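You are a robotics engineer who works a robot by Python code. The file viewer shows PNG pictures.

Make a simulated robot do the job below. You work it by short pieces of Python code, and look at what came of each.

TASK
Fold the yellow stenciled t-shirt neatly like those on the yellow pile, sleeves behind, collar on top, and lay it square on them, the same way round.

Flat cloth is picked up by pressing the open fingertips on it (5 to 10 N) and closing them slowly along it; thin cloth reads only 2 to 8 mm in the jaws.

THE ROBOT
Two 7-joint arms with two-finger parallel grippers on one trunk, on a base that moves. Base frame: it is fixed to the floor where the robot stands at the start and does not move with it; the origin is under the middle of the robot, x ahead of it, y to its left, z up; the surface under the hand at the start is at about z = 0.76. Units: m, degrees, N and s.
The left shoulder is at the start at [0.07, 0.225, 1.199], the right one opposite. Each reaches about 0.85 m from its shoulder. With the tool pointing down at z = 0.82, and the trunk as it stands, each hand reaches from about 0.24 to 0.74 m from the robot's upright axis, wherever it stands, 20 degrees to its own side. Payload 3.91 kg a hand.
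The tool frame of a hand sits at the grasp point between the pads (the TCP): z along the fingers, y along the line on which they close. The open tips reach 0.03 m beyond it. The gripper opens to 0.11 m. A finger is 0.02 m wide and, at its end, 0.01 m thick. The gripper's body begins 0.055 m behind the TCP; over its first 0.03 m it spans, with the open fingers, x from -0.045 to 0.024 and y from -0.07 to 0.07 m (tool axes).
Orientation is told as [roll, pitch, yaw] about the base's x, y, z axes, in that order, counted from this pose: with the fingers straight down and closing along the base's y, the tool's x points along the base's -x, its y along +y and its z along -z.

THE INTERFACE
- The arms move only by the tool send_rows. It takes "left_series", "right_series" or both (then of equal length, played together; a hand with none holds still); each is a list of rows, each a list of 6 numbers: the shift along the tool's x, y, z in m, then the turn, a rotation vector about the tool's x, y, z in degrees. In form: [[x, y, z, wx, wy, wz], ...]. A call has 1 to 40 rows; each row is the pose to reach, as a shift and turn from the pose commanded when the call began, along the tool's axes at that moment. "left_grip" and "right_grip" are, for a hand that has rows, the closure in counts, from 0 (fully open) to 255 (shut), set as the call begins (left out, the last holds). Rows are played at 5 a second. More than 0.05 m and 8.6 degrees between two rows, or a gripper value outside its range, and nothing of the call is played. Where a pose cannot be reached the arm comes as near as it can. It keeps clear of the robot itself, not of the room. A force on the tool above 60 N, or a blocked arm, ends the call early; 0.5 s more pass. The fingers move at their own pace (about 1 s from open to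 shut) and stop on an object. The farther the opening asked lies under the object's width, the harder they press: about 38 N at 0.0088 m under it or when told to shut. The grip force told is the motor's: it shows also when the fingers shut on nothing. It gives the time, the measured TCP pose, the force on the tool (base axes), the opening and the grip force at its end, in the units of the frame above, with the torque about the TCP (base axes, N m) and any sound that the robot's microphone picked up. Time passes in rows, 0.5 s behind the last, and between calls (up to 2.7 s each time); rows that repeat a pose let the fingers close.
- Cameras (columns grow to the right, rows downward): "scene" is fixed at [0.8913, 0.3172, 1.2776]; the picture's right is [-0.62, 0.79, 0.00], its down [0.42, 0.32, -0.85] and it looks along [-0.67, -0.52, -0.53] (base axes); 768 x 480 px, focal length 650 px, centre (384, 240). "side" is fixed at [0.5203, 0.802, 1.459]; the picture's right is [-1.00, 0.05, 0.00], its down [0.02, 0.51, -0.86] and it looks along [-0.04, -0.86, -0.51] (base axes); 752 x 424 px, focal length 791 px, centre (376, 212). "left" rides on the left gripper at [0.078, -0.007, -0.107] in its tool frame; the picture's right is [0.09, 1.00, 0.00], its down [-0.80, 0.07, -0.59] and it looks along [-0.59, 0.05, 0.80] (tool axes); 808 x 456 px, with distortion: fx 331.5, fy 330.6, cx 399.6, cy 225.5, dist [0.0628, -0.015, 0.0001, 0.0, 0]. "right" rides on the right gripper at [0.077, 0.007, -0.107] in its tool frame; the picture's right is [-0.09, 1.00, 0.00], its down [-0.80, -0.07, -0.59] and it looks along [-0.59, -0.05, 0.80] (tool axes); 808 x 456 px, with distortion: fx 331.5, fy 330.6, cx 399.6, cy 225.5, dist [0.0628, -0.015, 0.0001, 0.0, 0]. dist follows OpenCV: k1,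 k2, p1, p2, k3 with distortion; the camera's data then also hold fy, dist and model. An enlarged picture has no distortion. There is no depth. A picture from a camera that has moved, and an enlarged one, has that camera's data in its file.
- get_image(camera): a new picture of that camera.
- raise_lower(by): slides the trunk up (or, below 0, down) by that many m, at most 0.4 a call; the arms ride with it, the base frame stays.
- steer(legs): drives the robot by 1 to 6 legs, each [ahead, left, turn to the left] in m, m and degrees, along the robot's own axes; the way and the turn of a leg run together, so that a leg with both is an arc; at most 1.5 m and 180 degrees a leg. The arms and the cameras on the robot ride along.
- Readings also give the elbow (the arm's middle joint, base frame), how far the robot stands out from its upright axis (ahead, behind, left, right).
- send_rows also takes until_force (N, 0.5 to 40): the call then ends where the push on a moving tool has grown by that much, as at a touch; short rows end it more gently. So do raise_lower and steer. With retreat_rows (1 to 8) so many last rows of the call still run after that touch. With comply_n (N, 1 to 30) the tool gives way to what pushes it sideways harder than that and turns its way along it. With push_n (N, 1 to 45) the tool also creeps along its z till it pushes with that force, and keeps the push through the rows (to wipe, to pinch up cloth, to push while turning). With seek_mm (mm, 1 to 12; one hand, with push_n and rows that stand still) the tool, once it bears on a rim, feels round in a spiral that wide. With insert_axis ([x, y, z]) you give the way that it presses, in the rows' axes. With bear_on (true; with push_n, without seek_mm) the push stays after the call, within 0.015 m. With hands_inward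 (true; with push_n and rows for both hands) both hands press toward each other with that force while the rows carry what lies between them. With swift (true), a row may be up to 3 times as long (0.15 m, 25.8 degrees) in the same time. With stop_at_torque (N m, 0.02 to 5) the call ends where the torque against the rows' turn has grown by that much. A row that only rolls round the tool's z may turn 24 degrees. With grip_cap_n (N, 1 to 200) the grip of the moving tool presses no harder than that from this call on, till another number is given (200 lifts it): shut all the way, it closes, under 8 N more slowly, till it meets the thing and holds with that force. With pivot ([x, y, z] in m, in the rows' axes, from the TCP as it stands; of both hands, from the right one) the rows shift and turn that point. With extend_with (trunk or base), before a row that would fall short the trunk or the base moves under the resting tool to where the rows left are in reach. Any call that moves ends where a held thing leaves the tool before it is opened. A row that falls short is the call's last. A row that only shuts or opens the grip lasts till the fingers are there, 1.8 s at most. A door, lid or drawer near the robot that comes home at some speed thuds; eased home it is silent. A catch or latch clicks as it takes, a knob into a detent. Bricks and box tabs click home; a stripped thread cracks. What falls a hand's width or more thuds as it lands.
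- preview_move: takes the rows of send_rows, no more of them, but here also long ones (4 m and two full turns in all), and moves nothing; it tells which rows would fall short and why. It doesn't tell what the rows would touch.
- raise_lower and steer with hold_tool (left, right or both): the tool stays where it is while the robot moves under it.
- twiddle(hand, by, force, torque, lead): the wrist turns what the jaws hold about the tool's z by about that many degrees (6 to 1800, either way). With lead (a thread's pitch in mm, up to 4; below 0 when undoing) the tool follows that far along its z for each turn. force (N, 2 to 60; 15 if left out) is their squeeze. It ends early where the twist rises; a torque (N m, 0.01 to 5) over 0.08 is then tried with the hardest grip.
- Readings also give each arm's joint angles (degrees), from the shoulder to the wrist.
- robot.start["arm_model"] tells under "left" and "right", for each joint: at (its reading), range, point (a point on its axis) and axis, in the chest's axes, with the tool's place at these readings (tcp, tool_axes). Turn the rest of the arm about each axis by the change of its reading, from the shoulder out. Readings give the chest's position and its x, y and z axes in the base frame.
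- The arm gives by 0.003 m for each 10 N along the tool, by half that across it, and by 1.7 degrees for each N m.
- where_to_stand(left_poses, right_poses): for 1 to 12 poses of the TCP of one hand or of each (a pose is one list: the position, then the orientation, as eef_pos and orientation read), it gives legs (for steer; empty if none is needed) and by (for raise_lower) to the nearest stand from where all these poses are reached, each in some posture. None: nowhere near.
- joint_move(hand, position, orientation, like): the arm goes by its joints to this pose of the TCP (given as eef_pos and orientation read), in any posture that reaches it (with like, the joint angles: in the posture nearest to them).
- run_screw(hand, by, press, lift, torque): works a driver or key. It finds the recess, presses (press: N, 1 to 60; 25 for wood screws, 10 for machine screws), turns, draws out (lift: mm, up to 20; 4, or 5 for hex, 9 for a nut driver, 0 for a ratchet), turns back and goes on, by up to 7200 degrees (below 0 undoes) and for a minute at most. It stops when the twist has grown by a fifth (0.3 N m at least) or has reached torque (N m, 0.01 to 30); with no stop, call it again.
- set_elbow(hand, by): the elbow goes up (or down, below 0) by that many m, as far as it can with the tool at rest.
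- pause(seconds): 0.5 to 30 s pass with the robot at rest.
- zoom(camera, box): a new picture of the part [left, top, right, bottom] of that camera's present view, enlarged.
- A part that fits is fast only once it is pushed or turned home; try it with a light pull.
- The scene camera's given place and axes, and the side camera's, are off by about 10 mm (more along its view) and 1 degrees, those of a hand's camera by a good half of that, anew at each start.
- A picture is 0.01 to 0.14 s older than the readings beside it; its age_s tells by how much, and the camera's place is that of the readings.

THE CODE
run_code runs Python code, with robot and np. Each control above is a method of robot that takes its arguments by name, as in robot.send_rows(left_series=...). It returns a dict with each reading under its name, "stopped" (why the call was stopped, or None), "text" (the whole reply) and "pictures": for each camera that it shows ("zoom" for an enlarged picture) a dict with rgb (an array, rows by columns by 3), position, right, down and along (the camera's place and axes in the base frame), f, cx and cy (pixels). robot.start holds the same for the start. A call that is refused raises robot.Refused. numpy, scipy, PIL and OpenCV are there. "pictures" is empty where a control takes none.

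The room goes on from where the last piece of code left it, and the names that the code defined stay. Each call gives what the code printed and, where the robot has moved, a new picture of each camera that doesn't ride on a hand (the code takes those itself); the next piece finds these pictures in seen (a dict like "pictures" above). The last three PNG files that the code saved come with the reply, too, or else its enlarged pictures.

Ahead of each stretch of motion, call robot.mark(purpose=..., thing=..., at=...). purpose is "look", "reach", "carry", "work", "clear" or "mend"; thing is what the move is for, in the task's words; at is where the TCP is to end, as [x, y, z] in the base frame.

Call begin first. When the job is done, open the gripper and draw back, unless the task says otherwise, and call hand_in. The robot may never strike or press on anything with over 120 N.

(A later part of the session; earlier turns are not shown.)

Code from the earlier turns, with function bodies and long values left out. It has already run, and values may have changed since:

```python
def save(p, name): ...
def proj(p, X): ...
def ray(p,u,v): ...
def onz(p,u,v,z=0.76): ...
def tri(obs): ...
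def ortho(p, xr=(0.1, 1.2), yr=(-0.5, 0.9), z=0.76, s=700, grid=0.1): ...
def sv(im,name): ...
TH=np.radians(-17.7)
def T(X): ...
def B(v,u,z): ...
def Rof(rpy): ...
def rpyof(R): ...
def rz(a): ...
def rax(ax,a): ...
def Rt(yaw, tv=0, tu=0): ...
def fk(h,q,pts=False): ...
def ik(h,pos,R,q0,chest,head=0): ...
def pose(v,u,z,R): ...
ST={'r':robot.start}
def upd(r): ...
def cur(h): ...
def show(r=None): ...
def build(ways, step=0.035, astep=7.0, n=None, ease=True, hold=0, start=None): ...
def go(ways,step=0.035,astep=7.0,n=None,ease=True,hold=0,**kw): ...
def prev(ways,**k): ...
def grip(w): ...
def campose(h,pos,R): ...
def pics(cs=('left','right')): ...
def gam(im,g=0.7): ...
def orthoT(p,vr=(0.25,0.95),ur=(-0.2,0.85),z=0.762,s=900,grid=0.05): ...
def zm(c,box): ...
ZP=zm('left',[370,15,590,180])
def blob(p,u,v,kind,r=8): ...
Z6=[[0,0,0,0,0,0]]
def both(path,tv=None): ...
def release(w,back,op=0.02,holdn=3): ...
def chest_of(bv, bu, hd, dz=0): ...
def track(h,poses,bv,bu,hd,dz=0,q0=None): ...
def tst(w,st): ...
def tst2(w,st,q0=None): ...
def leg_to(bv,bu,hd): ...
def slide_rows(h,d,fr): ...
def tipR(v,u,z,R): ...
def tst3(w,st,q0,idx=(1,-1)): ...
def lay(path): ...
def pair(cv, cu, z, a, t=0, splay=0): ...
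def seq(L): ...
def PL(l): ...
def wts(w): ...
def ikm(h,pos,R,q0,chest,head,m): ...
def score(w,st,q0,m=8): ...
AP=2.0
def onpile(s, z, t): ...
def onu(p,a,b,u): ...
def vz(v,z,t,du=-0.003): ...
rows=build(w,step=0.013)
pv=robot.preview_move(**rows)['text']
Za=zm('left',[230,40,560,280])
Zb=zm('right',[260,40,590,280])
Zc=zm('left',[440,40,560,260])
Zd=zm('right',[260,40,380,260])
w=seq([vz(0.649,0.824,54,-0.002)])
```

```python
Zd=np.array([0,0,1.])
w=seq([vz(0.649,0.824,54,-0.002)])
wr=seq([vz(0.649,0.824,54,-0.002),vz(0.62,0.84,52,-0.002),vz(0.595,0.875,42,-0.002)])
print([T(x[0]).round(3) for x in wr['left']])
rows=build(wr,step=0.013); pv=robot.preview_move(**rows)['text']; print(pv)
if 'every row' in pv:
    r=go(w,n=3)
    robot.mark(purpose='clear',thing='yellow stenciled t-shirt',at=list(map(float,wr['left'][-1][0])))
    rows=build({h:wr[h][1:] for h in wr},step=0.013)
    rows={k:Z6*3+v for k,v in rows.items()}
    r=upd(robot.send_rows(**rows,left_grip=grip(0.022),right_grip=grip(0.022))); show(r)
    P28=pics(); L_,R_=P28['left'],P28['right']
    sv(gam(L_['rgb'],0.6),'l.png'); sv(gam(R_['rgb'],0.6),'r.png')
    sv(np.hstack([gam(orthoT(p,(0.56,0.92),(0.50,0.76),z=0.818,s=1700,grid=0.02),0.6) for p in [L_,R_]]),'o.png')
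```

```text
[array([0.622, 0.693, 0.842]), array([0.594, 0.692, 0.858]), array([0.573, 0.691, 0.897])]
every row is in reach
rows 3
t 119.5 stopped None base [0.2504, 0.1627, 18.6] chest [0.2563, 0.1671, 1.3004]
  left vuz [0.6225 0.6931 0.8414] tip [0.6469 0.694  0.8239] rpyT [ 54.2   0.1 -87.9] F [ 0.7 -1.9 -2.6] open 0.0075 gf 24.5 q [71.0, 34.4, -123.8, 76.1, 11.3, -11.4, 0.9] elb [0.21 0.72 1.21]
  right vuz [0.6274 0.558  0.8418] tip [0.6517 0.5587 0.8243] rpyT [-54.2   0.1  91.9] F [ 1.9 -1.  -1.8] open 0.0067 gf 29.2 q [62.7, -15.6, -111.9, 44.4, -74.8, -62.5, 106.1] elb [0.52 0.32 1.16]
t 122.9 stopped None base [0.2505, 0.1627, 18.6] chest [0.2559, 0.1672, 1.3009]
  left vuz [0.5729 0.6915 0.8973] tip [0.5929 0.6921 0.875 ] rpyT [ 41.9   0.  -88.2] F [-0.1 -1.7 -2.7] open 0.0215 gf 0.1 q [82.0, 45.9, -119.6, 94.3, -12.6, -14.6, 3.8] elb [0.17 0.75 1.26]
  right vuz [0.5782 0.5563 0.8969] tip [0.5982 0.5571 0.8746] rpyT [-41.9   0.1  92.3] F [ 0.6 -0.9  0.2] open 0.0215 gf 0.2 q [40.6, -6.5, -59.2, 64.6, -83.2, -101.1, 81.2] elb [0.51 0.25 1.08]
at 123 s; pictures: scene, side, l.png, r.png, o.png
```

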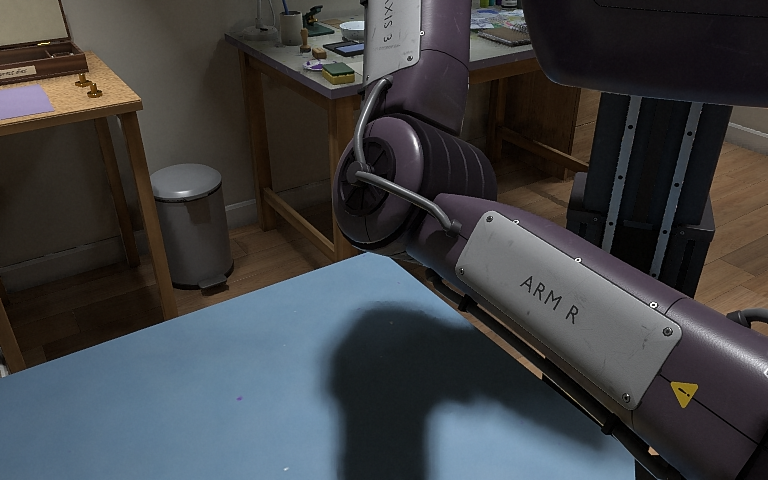

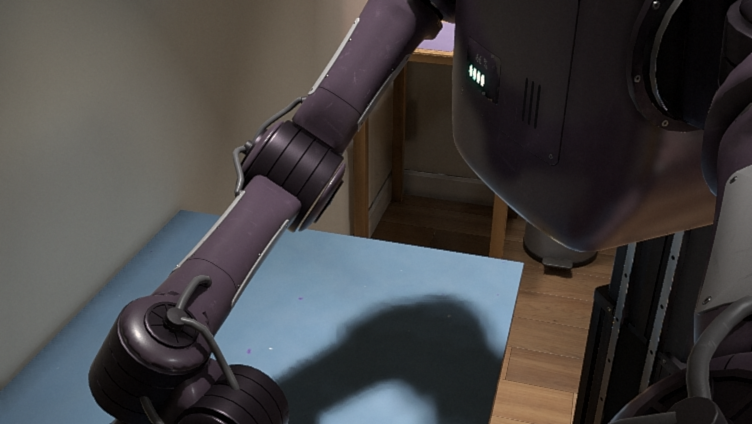

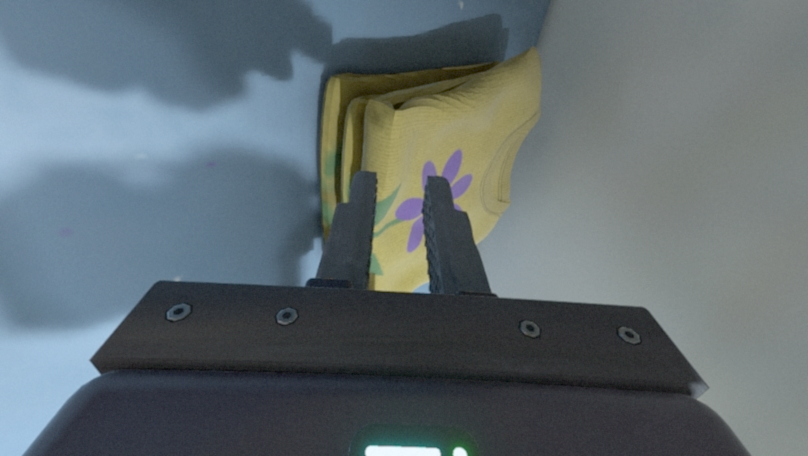

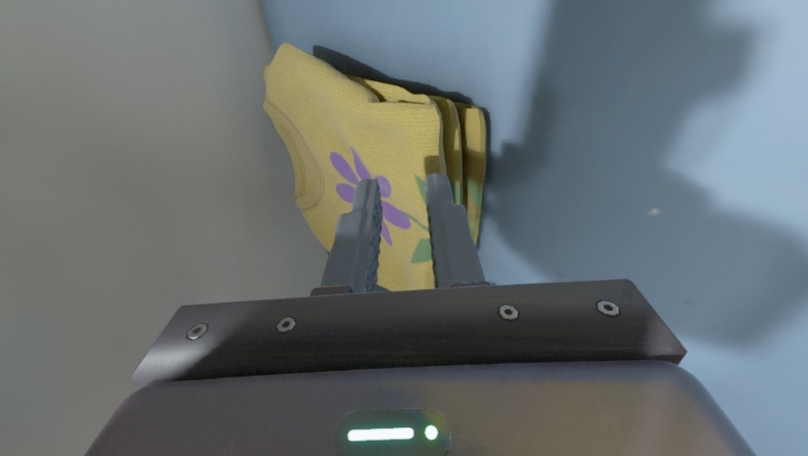

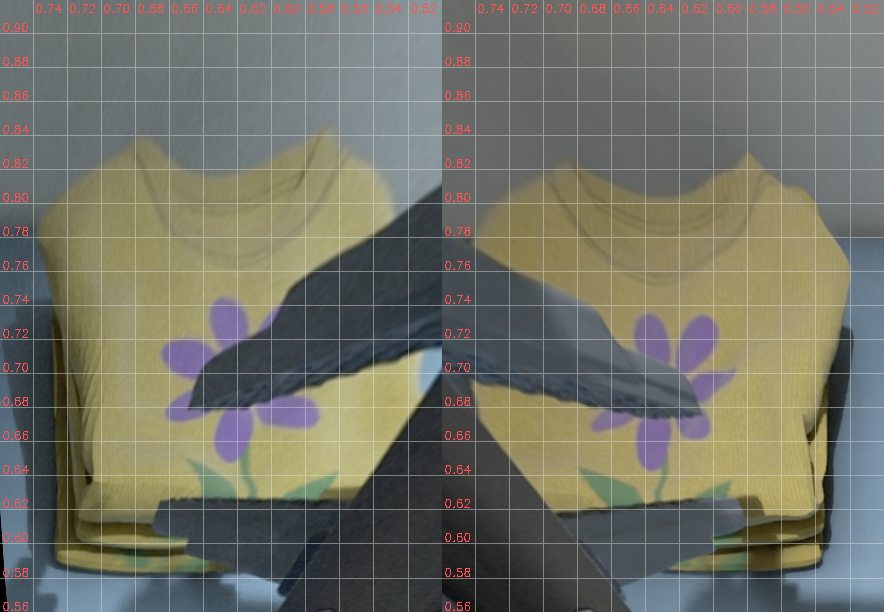

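```python
Za=zm('left',[300,30,570,260]); Zb=zm('right',[245,30,515,260])
sv(gam(Za['rgb'],0.55),'z1.png'); sv(gam(Zb['rgb'],0.55),'z2.png')
wv={'left':[(B(0.56,0.69,0.99),Rt(-50,28)),(B(0.58,0.66,1.04),Rt(-5,22))],'right':[(B(0.57,0.47,0.97),Rt(90,25)),(B(0.60,0.38,1.02),Rt(90,8,12))]}
prev(wv)
for h in wv:
    p=campose(h,*wv[h][-1]); u,v,_=proj(p,np.array([B(a,b,0.82) for a,b in [(0.61,0.53),(0.61,0.73),(0.84,0.73),(0.84,0.53)]])); print(h,T(p['position']).round(2),np.c_[u,v].round().tolist())
```

```text
15 rows: right hand would fall short: row 3, 4, 5, 6, 7, 8, 9, 10, 11, 12, 13, 14, 15 (row 3: the arm would meet the robot's body; short by 0.005 m and 1.0 degrees; another posture of the arm reaches the last pose; with extend_with the robot looks for a place from which the rows are in reach)
left [0.47 0.66 1.11] [[237.0, 11.0], [486.0, 13.0], [449.0, 189.0], [307.0, 189.0]]
right [0.58 0.28 1.11] [[426.0, 179.0], [433.0, 276.0], [296.0, 271.0], [239.0, 181.0]]
at 123 s; pictures: scene, side, z1.png, z2.png
```

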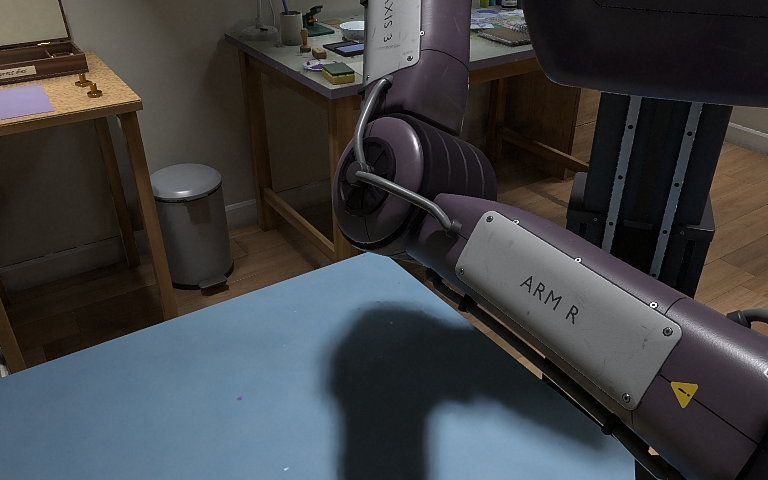

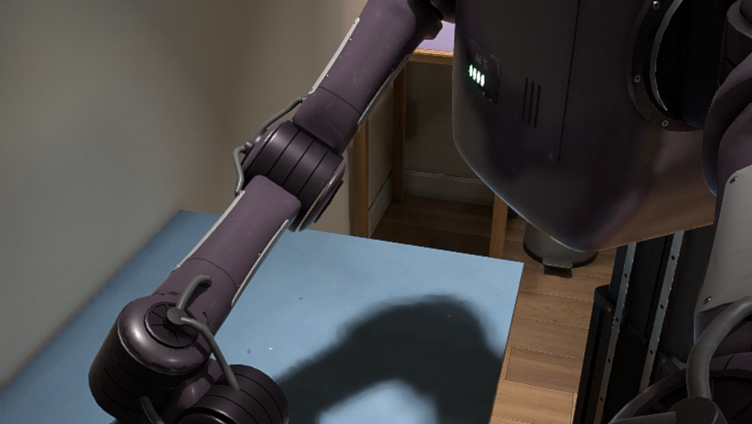

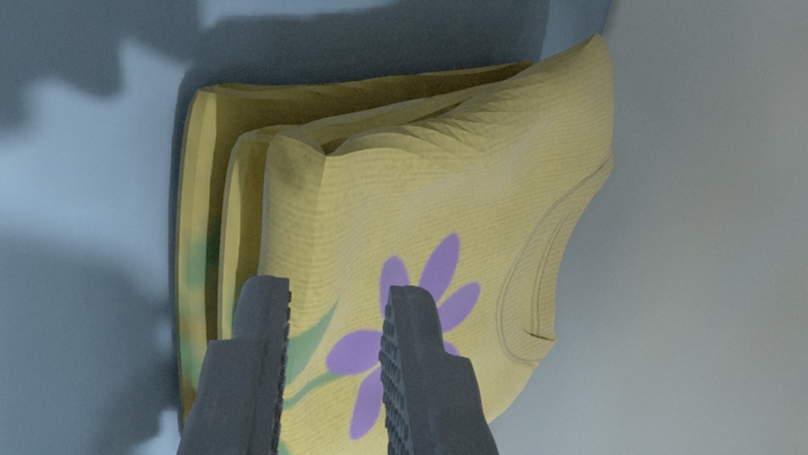

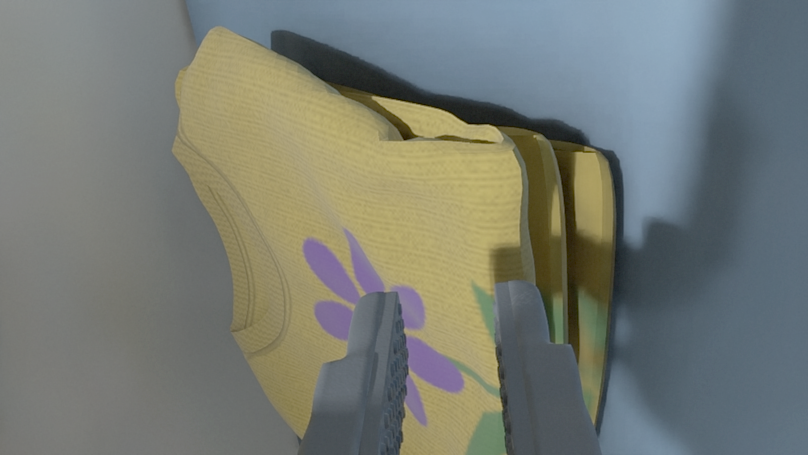

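```python
for c in [[(B(0.60,0.52,0.96),Rt(90,42)),(B(0.64,0.42,1.03),Rt(90,35,10))],
          [(B(0.61,0.52,0.95),Rt(90,38,8)),(B(0.66,0.42,1.00),Rt(90,25,20))],
          [(B(0.60,0.53,0.95),Rt(90,35,12)),(B(0.62,0.44,1.00),Rt(90,20,30))],
          [(B(0.62,0.53,0.95),Rt(90,35,12)),(B(0.68,0.45,1.00),Rt(90,15,25))]]:
    prev({'left':wv['left'],'right':c})
    p=campose('right',*c[-1]); u,v,_=proj(p,np.array([B(a,b,0.82) for a,b in [(0.61,0.53),(0.61,0.73),(0.84,0.73),(0.84,0.53)]])); print(T(p['position']).round(2),np.c_[u,v].round().tolist())
```

```text
15 rows: right hand would fall short: row 6, 7, 8, 9, 10, 11, 12, 13, 14, 15 (row 6: the arm would meet the robot's body; short by 0.006 m and 0.0 degrees; another posture of the arm reaches the last pose; with extend_with the robot looks for a place from which the rows are in reach)
[0.57 0.33 1.1 ] [[578.0, 165.0], [550.0, 291.0], [405.0, 238.0], [377.0, 131.0]]
15 rows: every row is in reach
[0.61 0.32 1.06] [[560.0, 136.0], [536.0, 253.0], [383.0, 221.0], [334.0, 120.0]]
15 rows: every row is in reach
[0.58 0.32 1.05] [[495.0, 68.0], [493.0, 191.0], [342.0, 176.0], [262.0, 71.0]]
15 rows: every row is in reach
[0.65 0.34 1.06] [[551.0, 78.0], [519.0, 211.0], [355.0, 200.0], [290.0, 86.0]]
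at 123 s; pictures: scene, side
```

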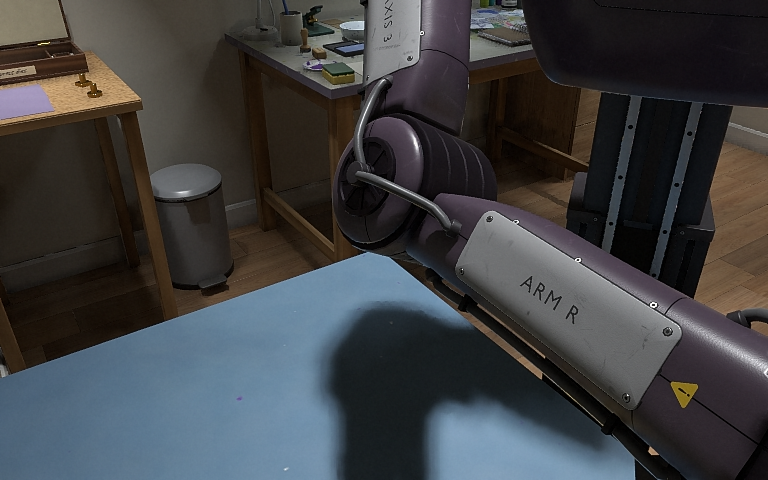

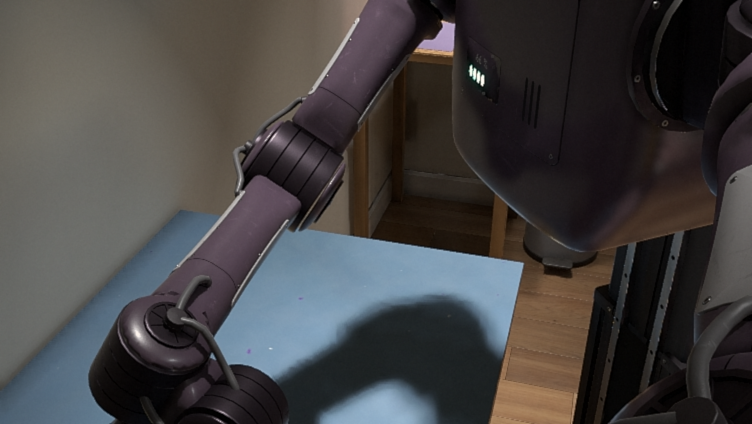

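```python
wv={'left':[(B(0.57,0.69,0.98),Rt(-52,28)),(B(0.60,0.66,1.04),Rt(-8,15))],'right':[(B(0.615,0.53,0.95),Rt(90,35,12)),(B(0.67,0.44,0.99),Rt(90,15,28))]}
rows=build(wv); pv=robot.preview_move(**rows)['text']; print(pv)
if 'every row' in pv:
    robot.mark(purpose='clear',thing='yellow stenciled t-shirt',at=list(map(float,wv['left'][-1][0])))
    r=go(wv,left_grip=0,right_grip=0)
    P29=pics(); L_,R_=P29['left'],P29['right']
    def boxof(p,m=12):
        u,v,_=proj(p,np.array([B(a,b,z) for a,b in [(0.60,0.51),(0.60,0.75),(0.85,0.75),(0.85,0.51)] for z in (0.76,0.83)]))
        return [int(max(0,u.min()-m)),int(max(0,v.min()-m)),int(min(808,u.max()+m)),int(min(456,v.max()+m))]
    Za=zm('left',boxof(L_)); Zb=zm('right',boxof(R_))
    sv(gam(Za['rgb'],0.6),'z1.png'); sv(gam(Zb['rgb'],0.6),'z2.png')
    sv(np.hstack([gam(orthoT(p,(0.56,0.90),(0.48,0.78),z=0.818,s=1700,grid=0.02),0.6) for p in [Za,Zb]]),'o.png')
```

```text
right hand would fall short: row 14 (row 14: the arm would meet the robot's body; short by 0.011 m and 2.0 degrees; another posture of the arm reaches the last pose; with extend_with the robot looks for a place from which the rows are in reach)
at 123 s; pictures: scene, side
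```

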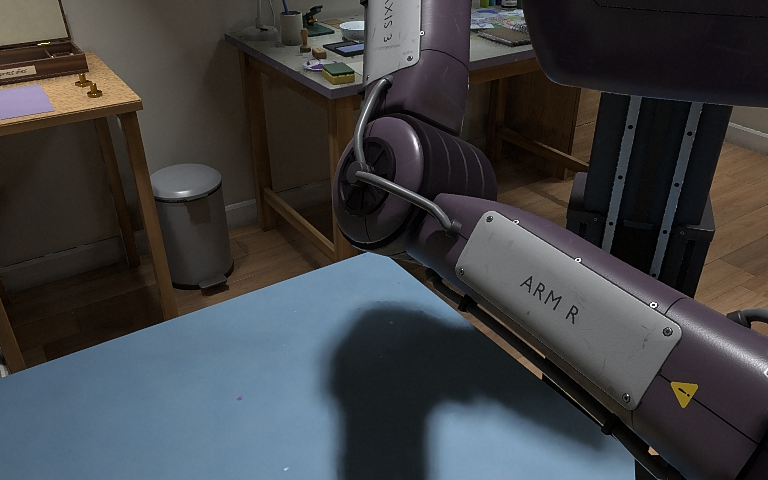

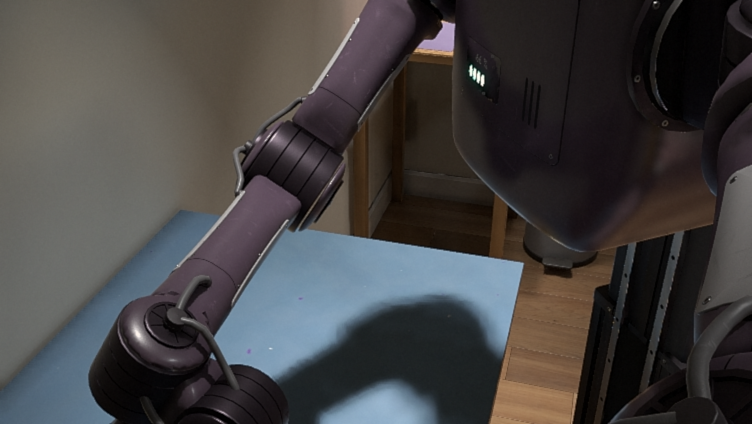

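```python
wv={'left':[(B(0.57,0.69,0.98),Rt(-52,28)),(B(0.60,0.66,1.04),Rt(-8,15))],'right':[(B(0.625,0.535,0.95),Rt(90,35,12)),(B(0.70,0.47,1.00),Rt(90,14,26))]}
rows=build(wv); pv=robot.preview_move(**rows)['text']; print(pv)
def boxof(p,m=12):
    u,v,_=proj(p,np.array([B(a,b,z) for a,b in [(0.60,0.51),(0.60,0.75),(0.85,0.75),(0.85,0.51)] for z in (0.76,0.83)]))
    return [int(max(0,u.min()-m)),int(max(0,v.min()-m)),int(min(808,u.max()+m)),int(min(456,v.max()+m))]
if 'every row' in pv:
    robot.mark(purpose='clear',thing='yellow stenciled t-shirt',at=list(map(float,wv['left'][-1][0])))
    r=go(wv,left_grip=0,right_grip=0)
    P29=pics(); L_,R_=P29['left'],P29['right']
    Za=zm('left',boxof(L_)); Zb=zm('right',boxof(R_))
    sv(gam(Za['rgb'],0.6),'z1.png'); sv(gam(Zb['rgb'],0.6),'z2.png')
    sv(np.hstack([gam(orthoT(p,(0.56,0.90),(0.48,0.78),z=0.818,s=1700,grid=0.02),0.6) for p in [Za,Zb]]),'o.png')
```

```text
every row is in reach
rows 15
t 128.4 stopped None base [0.2504, 0.1627, 18.6] chest [0.2562, 0.1657, 1.3007]
  left vuz [0.6    0.6596 1.0402] tip [0.6077 0.6596 1.0112] rpyT [  2.2 -14.9  -8.4] F [ 0.5 -0.8 -2.2] open 0.1099 gf 0.1 q [93.0, 30.0, -95.0, 83.7, -72.3, -1.7, 99.1] elb [0.25 0.72 1.31]
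  right vuz [0.699  0.4697 1.0009] tip [0.7063 0.4824 0.9747] rpyT [-14.  -26.   89.8] F [ 1.  -0.5 -1.8] open 0.1096 gf 0.0 q [9.6, -8.6, -9.7, 108.6, 12.9, -90.9, -53.6] elb [0.41 0.17 1.01]
at 128 s; pictures: scene, side, z1.png, z2.png, o.png
```

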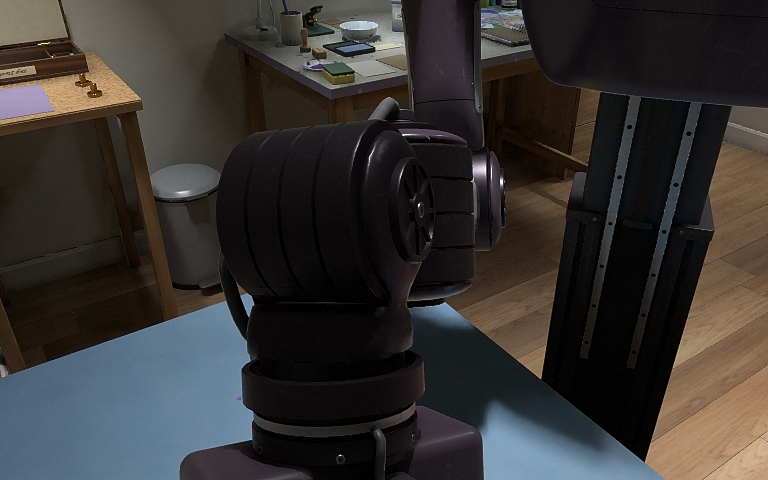

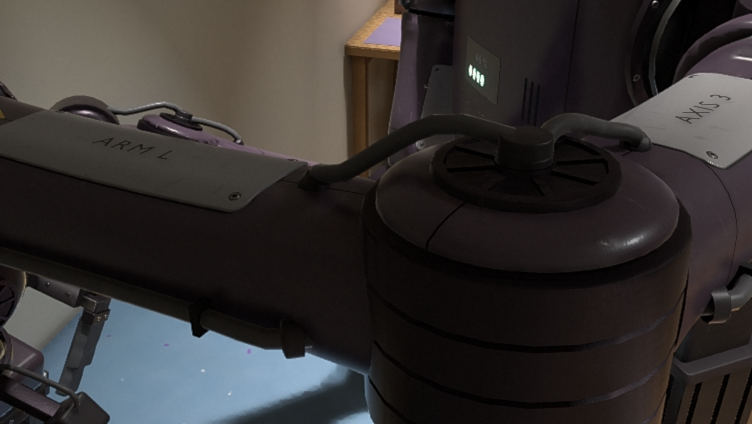

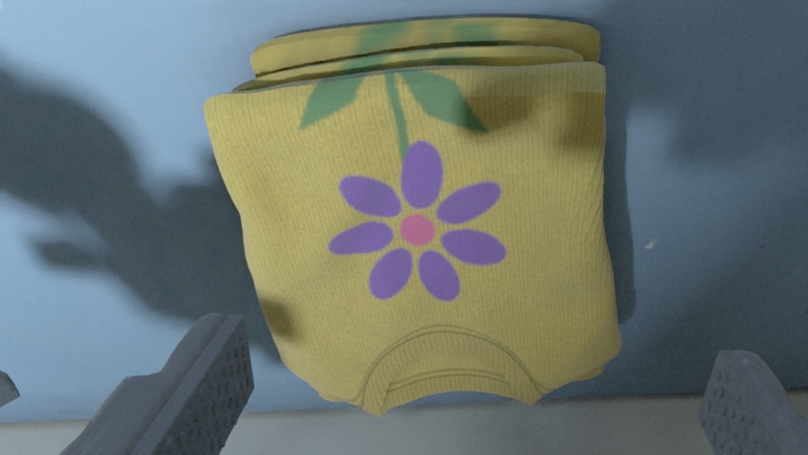

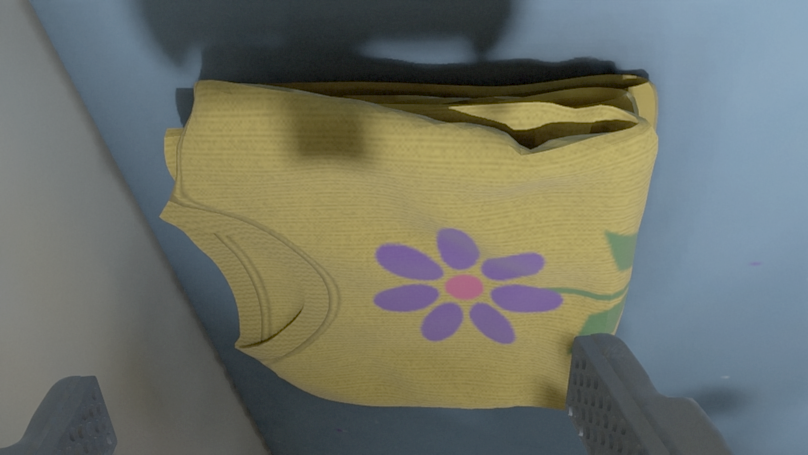

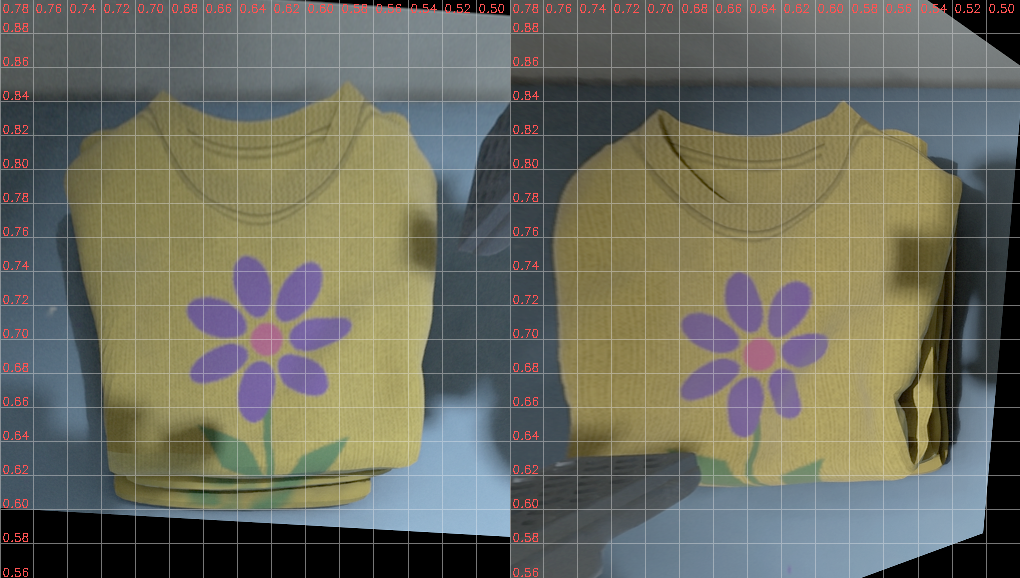

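```python
for n,a,b in [('flower',(417,230),(464,287)),('neck R',(381,416),(160,217)),('neck L',(530,406),(236,347)),('sh R',(283,364),(197,82)),('sh L',(622,345),(305,393)),('fold R',(204,102),(655,133)),('leaf R',(300,129),(604,232)),('neck bottom',(443,326),(340,290))]:
    X,res=tri([(Za,*a),(Zb,*b)]); print(n,T(X).round(3),res)
print('cams',T(Za['position']).round(3),T(Zb['position']).round(3))
sv(np.hstack([gam(orthoT(ZP,(0.56,0.90),(0.48,0.78),z=0.80,s=1700,grid=0.02),0.6),gam(orthoT(Za,(0.56,0.90),(0.48,0.78),z=0.822,s=1700,grid=0.02),0.6)]),'o.png')
u,v,_=proj(P29['right'],np.array([B(0.60,0.53,0.76),B(0.85,0.53,0.76),B(0.60,0.56,0.84),B(0.85,0.56,0.84)]))
Ze=zm('right',[int(u.min()),int(v.min()),int(u.max()),int(v.max())]); sv(gam(Ze['rgb'],0.5),'z1.png')
```

```text
flower [0.692 0.624 0.828] [0.0018 0.0018]
neck R [0.838 0.58  0.825] [0.003 0.003]
neck L [0.832 0.683 0.828] [0.0035 0.0035]
sh R [0.799 0.52  0.812] [0.0017 0.0017]
sh L [0.799 0.745 0.815] [0.0025 0.0025]
fold R [0.623 0.539 0.828] [0.001 0.001]
leaf R [0.634 0.58  0.835] [0.001 0.001]
neck bottom [0.757 0.63  0.826] [0.0035 0.0035]
cams [0.496 0.664 1.123] [0.666 0.356 1.058]
Traceback (most recent call last):
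  File "code60", line 7, in <module>
    Ze=zm('right',[int(u.min()),int(v.min()),int(u.max()),int(v.max())]); sv(gam(Ze['rgb'],0.5),'z1.png')
  File "code10", line 16, in zm
    def zm(c,box): return robot.zoom(camera=c,box=box)['pictures']['zoom']
                          ~~~~~~~~~~^^^^^^^^^^^^^^^^^^
Refused: -8 is not a number from 0 to 456
at 128 s; pictures: o.png
```

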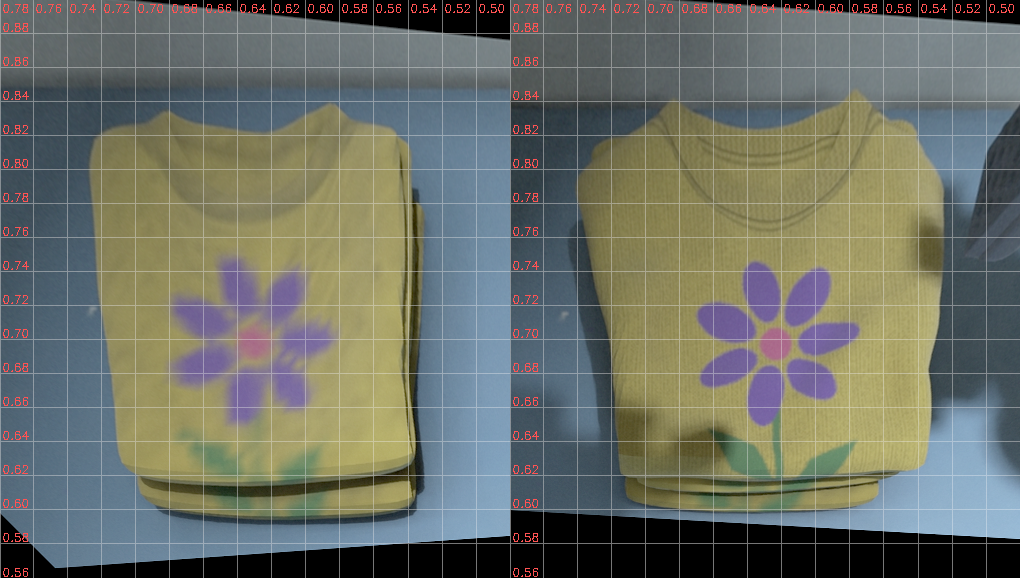

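```python
u,v,_=proj(P29['right'],np.array([B(0.60,0.53,0.77),B(0.85,0.53,0.77),B(0.60,0.57,0.84),B(0.85,0.57,0.84)]))
Ze=zm('right',[int(u.min()),max(0,int(v.min())),int(u.max()),int(v.max())]); sv(gam(Ze['rgb'],0.5),'z1.png')
def pat(du,z,t,v=0.785):
    return {'left':tipR(v,0.633+du,z,Rt(-90+AP,t)),'right':tipR(v,0.633-du,z,Rt(90+AP,t))}
def pseq(L):
    o=[pat(*a) for a in L]; return {h:[x[h] for x in o] for h in ['left','right']}
qn={h:ST['r'][h+'_joint angles'] for h in ['left','right']}
for t in [25,32]:
    w=pseq([(0.135,0.87,t),(0.128,0.798,t),(0.102,0.783,t)])
    for st in [(0.19,0.231,36.3,0.1),(0.19,0.231,36.3,0),(0.19,0.231,36.3,-0.08),(0.225,0.231,32,0),(0.225,0.231,30,-0.05),(0.19,0.231,28,-0.05)]:
        E=score(w,st,qn,m=5); print(t,st,E['left'],E['right'])
```

```text
25 (0.19, 0.231, 36.3, 0.1) (array([0.041, 0.063, 0.059]), array([  75.,   -1., -142.,   28.,  -16.,   21.,   30.])) (array([0., 0., 0.]), array([ 36.,  -2., -38.,  46.,   9., -69., -30.]))
25 (0.19, 0.231, 36.3, 0) (array([0.019, 0.03 , 0.025]), array([  84.,   -2., -142.,   28.,  -23.,   30.,   31.])) (array([0., 0., 0.]), array([ 36.,   2., -37.,  65.,  13., -85., -36.]))
25 (0.19, 0.231, 36.3, -0.08) (array([0.012, 0.015, 0.007]), array([  91.,   -3., -142.,   28.,  -28.,   37.,   30.])) (array([0., 0., 0.]), array([ 40.,   3., -35.,  74.,   9., -96., -35.]))
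25 (0.225, 0.231, 32, 0) (array([0., 0., 0.]), array([  85.,   10., -129.,   39.,  -32.,   22.,   19.])) (array([0., 0., 0.]), array([ 36.,  -2., -43.,  65.,  13., -86., -33.]))
25 (0.225, 0.231, 30, -0.05) (array([0., 0., 0.]), array([  94.,   17., -129.,   50.,  -35.,   20.,   21.])) (array([0., 0., 0.]), array([ 39.,  -4., -43.,  69.,  10., -92., -33.]))
25 (0.19, 0.231, 28, -0.05) (array([0., 0., 0.]), array([  90.,   12., -129.,   37.,  -37.,   25.,   19.])) (array([0., 0., 0.]), array([ 44.,  -8., -40.,  59.,  11., -87., -37.]))
32 (0.19, 0.231, 36.3, 0.1) (array([0.025, 0.05 , 0.046]), array([  73.,    0., -142.,   28.,  -10.,   18.,   31.])) (array([0., 0., 0.]), array([ 36.,   1., -48.,  48.,  12., -68., -23.]))
32 (0.19, 0.231, 36.3, 0) (array([0.   , 0.014, 0.008]), array([  82.,   -1., -142.,   28.,  -15.,   27.,   32.])) (array([0., 0., 0.]), array([ 37.,   6., -46.,  67.,  15., -83., -31.]))
32 (0.19, 0.231, 36.3, -0.08) (array([0., 0., 0.]), array([  91.,    4., -130.,   35.,  -29.,   26.,   22.])) (array([0., 0., 0.]), array([ 40.,   7., -43.,  77.,  10., -94., -30.]))
32 (0.225, 0.231, 32, 0) (array([0., 0., 0.]), array([  86.,   17., -127.,   49.,  -24.,   14.,   19.])) (array([0., 0., 0.]), array([ 38.,   2., -53.,  67.,  15., -85., -27.]))
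32 (0.225, 0.231, 30, -0.05) (array([0., 0., 0.]), array([  92.,   25., -123.,   59.,  -30.,   11.,   18.])) (array([0., 0., 0.]), array([ 41.,   0., -52.,  71.,  11., -91., -27.]))
32 (0.19, 0.231, 28, -0.05) (array([0., 0., 0.]), array([  91.,   20., -126.,   49.,  -29.,   16.,   20.])) (array([0., 0., 0.]), array([ 44.,  -4., -49.,  62.,  13., -86., -33.]))
at 128 s; pictures: z1.png
```

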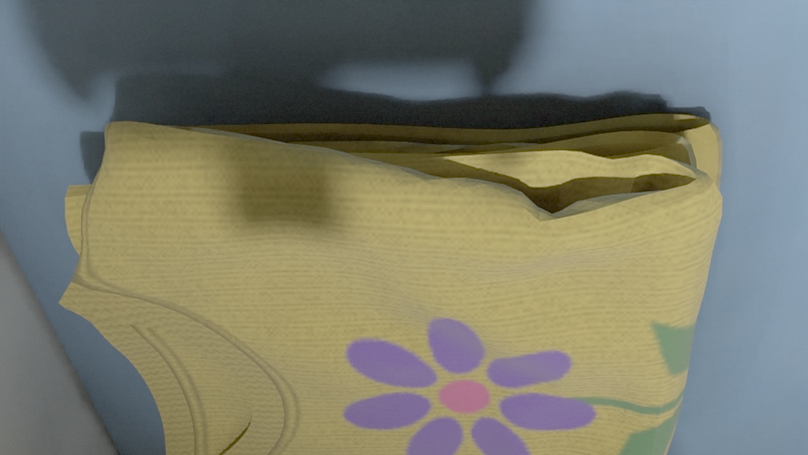

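```python
w=pseq([(0.138,0.87,21),(0.130,0.798,21),(0.102,0.783,21)])
for st in [(0.222,0.231,29,-0.01),(0.222,0.231,27,-0.01),(0.222,0.231,27,0.02)]:
    E=score(w,st,qn,m=5); print(st,E['left'],E['right'])
E=score(w,(0.222,0.231,27,0.0),qn,m=5)
if max(E['left'][0].max(),E['right'][0].max())<0.002:
    robot.mark(purpose='reach',thing='yellow stenciled t-shirt',at=list(map(float,w['left'][1][0])))
    r=upd(robot.steer(legs=[leg_to(0.222,0.231,27)])); show(r)
    r=upd(robot.raise_lower(by=-0.10)); show(r)
    x,y,h=r['robot x, y, heading']; print(T([x,y,0]),h-np.degrees(TH))
    wp={'left':[(B(0.70,0.72,0.94),Rt(-55,20))]+w['left'],'right':[(B(0.75,0.46,0.91),Rt(88,19,8))]+w['right']}
    prev(wp)
```

```text
(0.222, 0.231, 29, -0.01) (array([0., 0., 0.]), array([  86.,   12., -125.,   36.,  -40.,   23.,   14.])) (array([0., 0., 0.]), array([ 39.,  -8., -39.,  60.,  11., -87., -37.]))
(0.222, 0.231, 27, -0.01) (array([0., 0., 0.]), array([  88.,   16., -128.,   42.,  -38.,   22.,   18.])) (array([0., 0., 0.]), array([ 40., -10., -40.,  57.,  11., -86., -37.]))
(0.222, 0.231, 27, 0.02) (array([0., 0., 0.]), array([  83.,   14., -127.,   36.,  -37.,   22.,   15.])) (array([0., 0., 0.]), array([ 39., -11., -40.,  52.,  12., -81., -37.]))
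t 130.1 stopped None base [0.2781, 0.1568, 9.5] chest [0.2879, 0.1544, 1.3007]
  left vuz [0.6969 0.5865 1.0399] tip [0.7046 0.5853 1.0109] rpyT [  2.2 -14.9 -17.8] F [-0.2  0.   0. ] open 0.1099 gf 0.0 q [93.0, 30.1, -95.0, 83.8, -72.3, -1.7, 99.1] elb [0.36 0.71 1.31]
  right vuz [0.7639 0.3831 1.0011] tip [0.7732 0.3945 0.9749] rpyT [-14.  -26.   80.4] F [ 1.1 -1.6 -0.7] open 0.1096 gf 0.0 q [9.6, -8.6, -9.7, 108.7, 12.9, -90.9, -53.6] elb [0.43 0.14 1.01]
t 131.8 stopped None base [0.278, 0.1569, 9.5] chest [0.2866, 0.1547, 1.2004]
  left vuz [0.6961 0.5867 0.9407] tip [0.7038 0.5854 0.9117] rpyT [  2.2 -15.  -17.7] F [ 1.6 -0.4 -0.1] open 0.1099 gf 0.1 q [93.1, 30.0, -95.0, 83.6, -72.3, -1.6, 99.1] elb [0.36 0.71 1.21]
  right vuz [0.7631 0.3835 0.902 ] tip [0.7725 0.3948 0.8758] rpyT [-14.1 -26.   80.5] F [ 0.5 -0.3 -1.1] open 0.1096 gf 0.1 q [9.8, -8.6, -9.7, 108.7, 12.9, -91.0, -53.6] elb [0.43 0.14 0.91]
[0.2171371  0.23399378 0.        ] 27.2
16 rows: every row is in reach
at 132 s; pictures: scene, side
```

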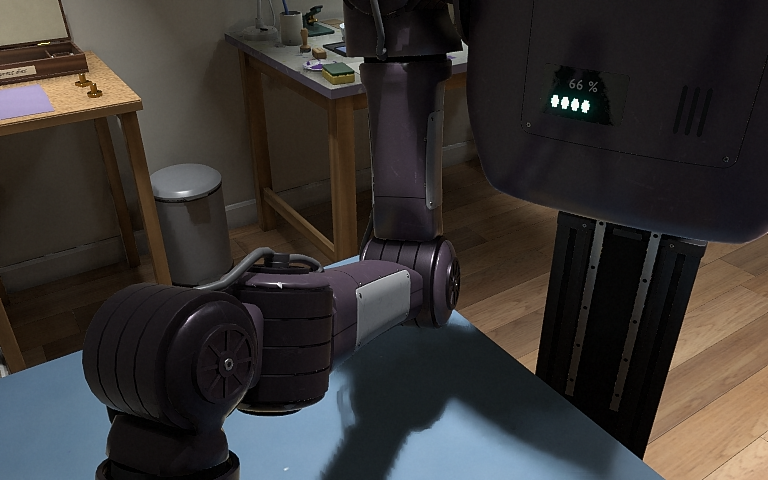

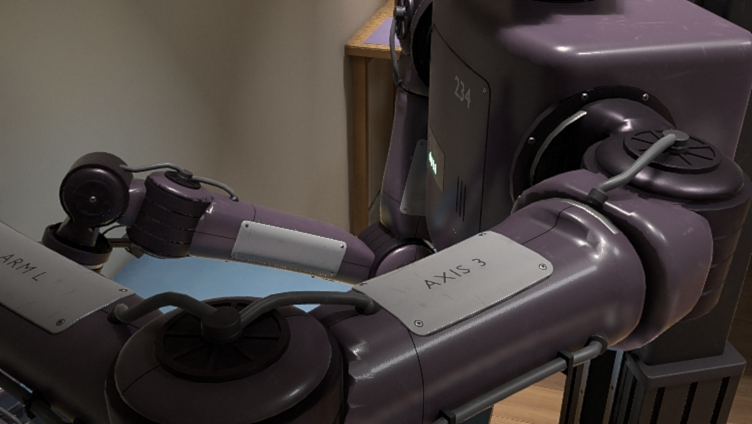

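```python
w=pseq([(0.138,0.87,21),(0.134,0.80,21)])
wp={'left':[(B(0.72,0.70,0.945),Rt(-55,20))]+w['left'],'right':[(B(0.765,0.45,0.91),Rt(88,19,8))]+w['right']}
rows=build(wp,step=0.028); pv=robot.preview_move(**rows)['text']; print(pv)
if 'every row' in pv:
    r=go(wp,step=0.028,left_grip=grip(0.014),right_grip=grip(0.014))
    P30=pics(); L_,R_=P30['left'],P30['right']
    sv(gam(L_['rgb'],0.6),'l.png'); sv(gam(R_['rgb'],0.6),'r.png')
    sv(np.hstack([gam(orthoT(L_,(0.60,0.88),(0.63,0.80),z=0.812,s=2500,grid=0.01),0.6),gam(orthoT(R_,(0.60,0.88),(0.46,0.63),z=0.812,s=2500,grid=0.01),0.6)]),'o.png')
```

```text
every row is in reach
rows 15
t 136.4 stopped None base [0.278, 0.1569, 9.5] chest [0.2879, 0.1556, 1.2007]
  left vuz [0.7742 0.7676 0.8271] tip [0.7849 0.7676 0.7991] rpyT [ 20.9  -0.7 -88.2] F [ 0.2 -1.  -2.2] open 0.0139 gf 0.1 q [84.0, 13.2, -121.1, 28.2, -44.6, 25.0, 6.3] elb [0.42 0.64 1.16]
  right vuz [0.7746 0.4988 0.8271] tip [0.7854 0.4987 0.7991] rpyT [-21.    1.   91.7] F [ 0.3  0.1 -2. ] open 0.0136 gf 0.2 q [35.8, -4.1, -39.4, 68.1, 10.0, -89.7, -37.6] elb [0.54 0.18 0.97]
at 136 s; pictures: scene, side, l.png, r.png, o.png
```

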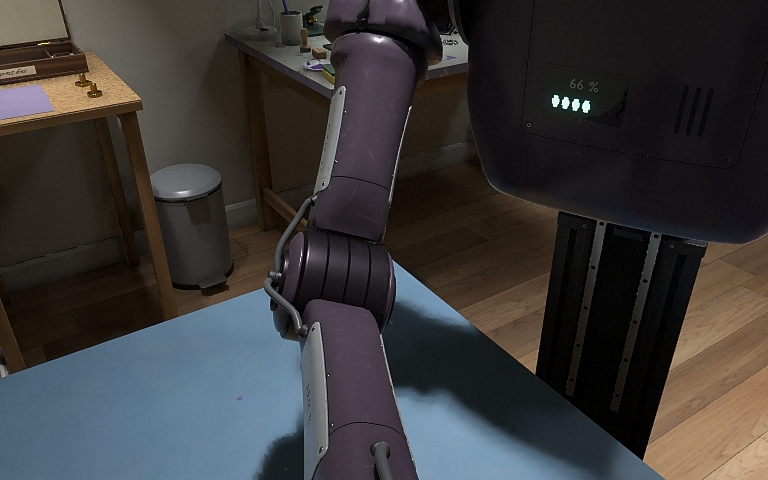

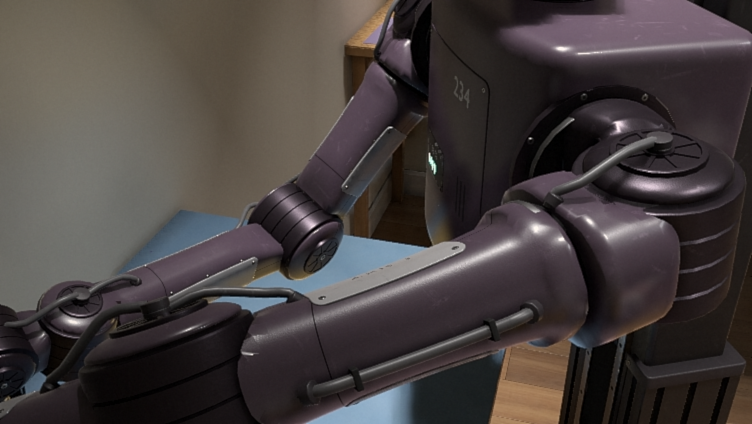

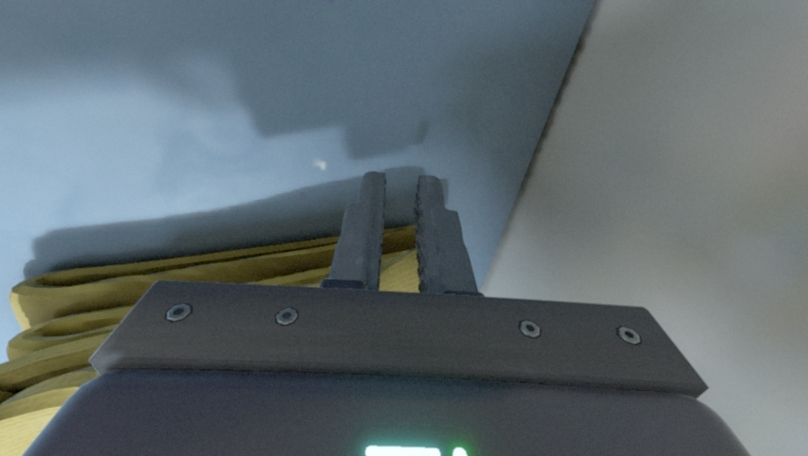

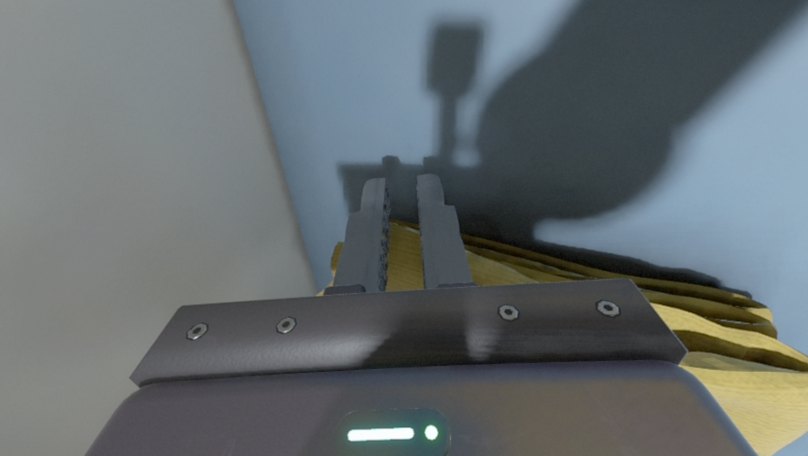

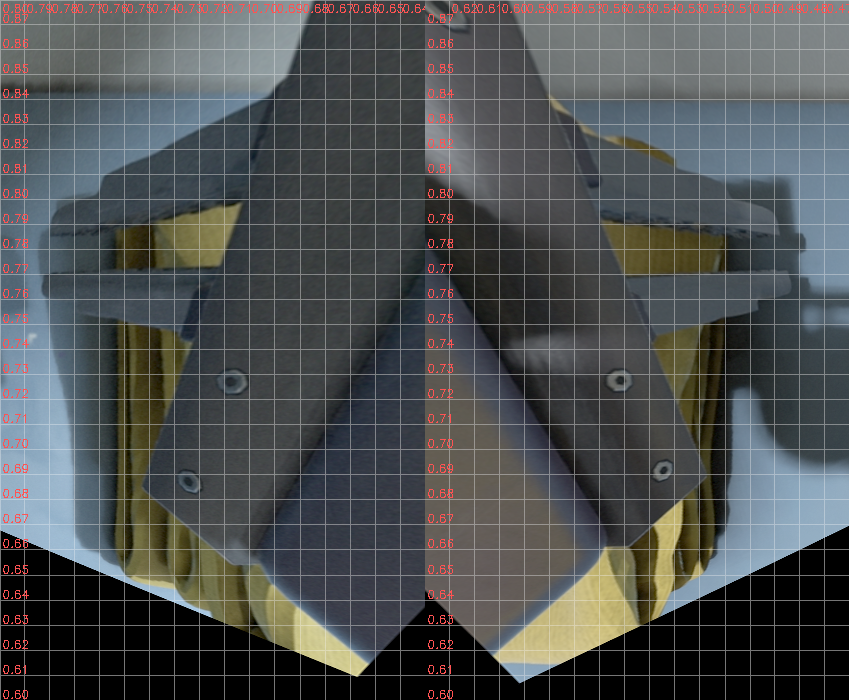

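```python
def pat2(ul,ur,z,t=21,v=0.783): return {'left':tipR(v,ul,z,Rt(-90+AP,t)),'right':tipR(v,ur,z,Rt(90+AP,t))}
def pseq2(L):
    o=[pat2(*a) for a in L]; return {h:[x[h] for x in o] for h in ['left','right']}
w=pseq2([(0.751,0.510,0.799),(0.741,0.521,0.791),(0.732,0.532,0.784)])
rows=build(w,step=0.005); pv=robot.preview_move(**rows)['text']; print(pv)
if 'every row' in pv:
    robot.mark(purpose='work',thing='yellow stenciled t-shirt',at=list(map(float,w['left'][-1][0])))
    r=go(w,step=0.005,until_force=8)
    P31=pics(); L_,R_=P31['left'],P31['right']
    sv(gam(L_['rgb'],0.6),'l.png'); sv(gam(R_['rgb'],0.6),'r.png')
```

```text
every row is in reach
rows 11
t 139.1 stopped stopped in row 11 (right hand): the force on the tool changed by as much as was asked; the commanded pose now lies on the row's line, as far along as the tool got base [0.278, 0.1569, 9.5] chest [0.2877, 0.1556, 1.2006]
  left vuz [0.7716 0.7375 0.8168] tip [0.7824 0.7376 0.7888] rpyT [ 21.   -0.6 -87.9] F [ 1.1  0.8 -1. ] open 0.0139 gf 0.1 q [84.4, 16.4, -117.2, 38.4, -44.8, 16.8, 8.9] elb [0.41 0.66 1.16]
  right vuz [0.7718 0.5256 0.8161] tip [0.7825 0.5258 0.7881] rpyT [-20.8   0.5  92.1] F [ 0.1 -3.2  0.1] open 0.0136 gf 0.0 q [38.4, -8.2, -39.7, 60.2, 9.7, -85.9, -36.5] elb [0.54 0.2  0.98]
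at 139 s; pictures: scene, side, l.png, r.png
```

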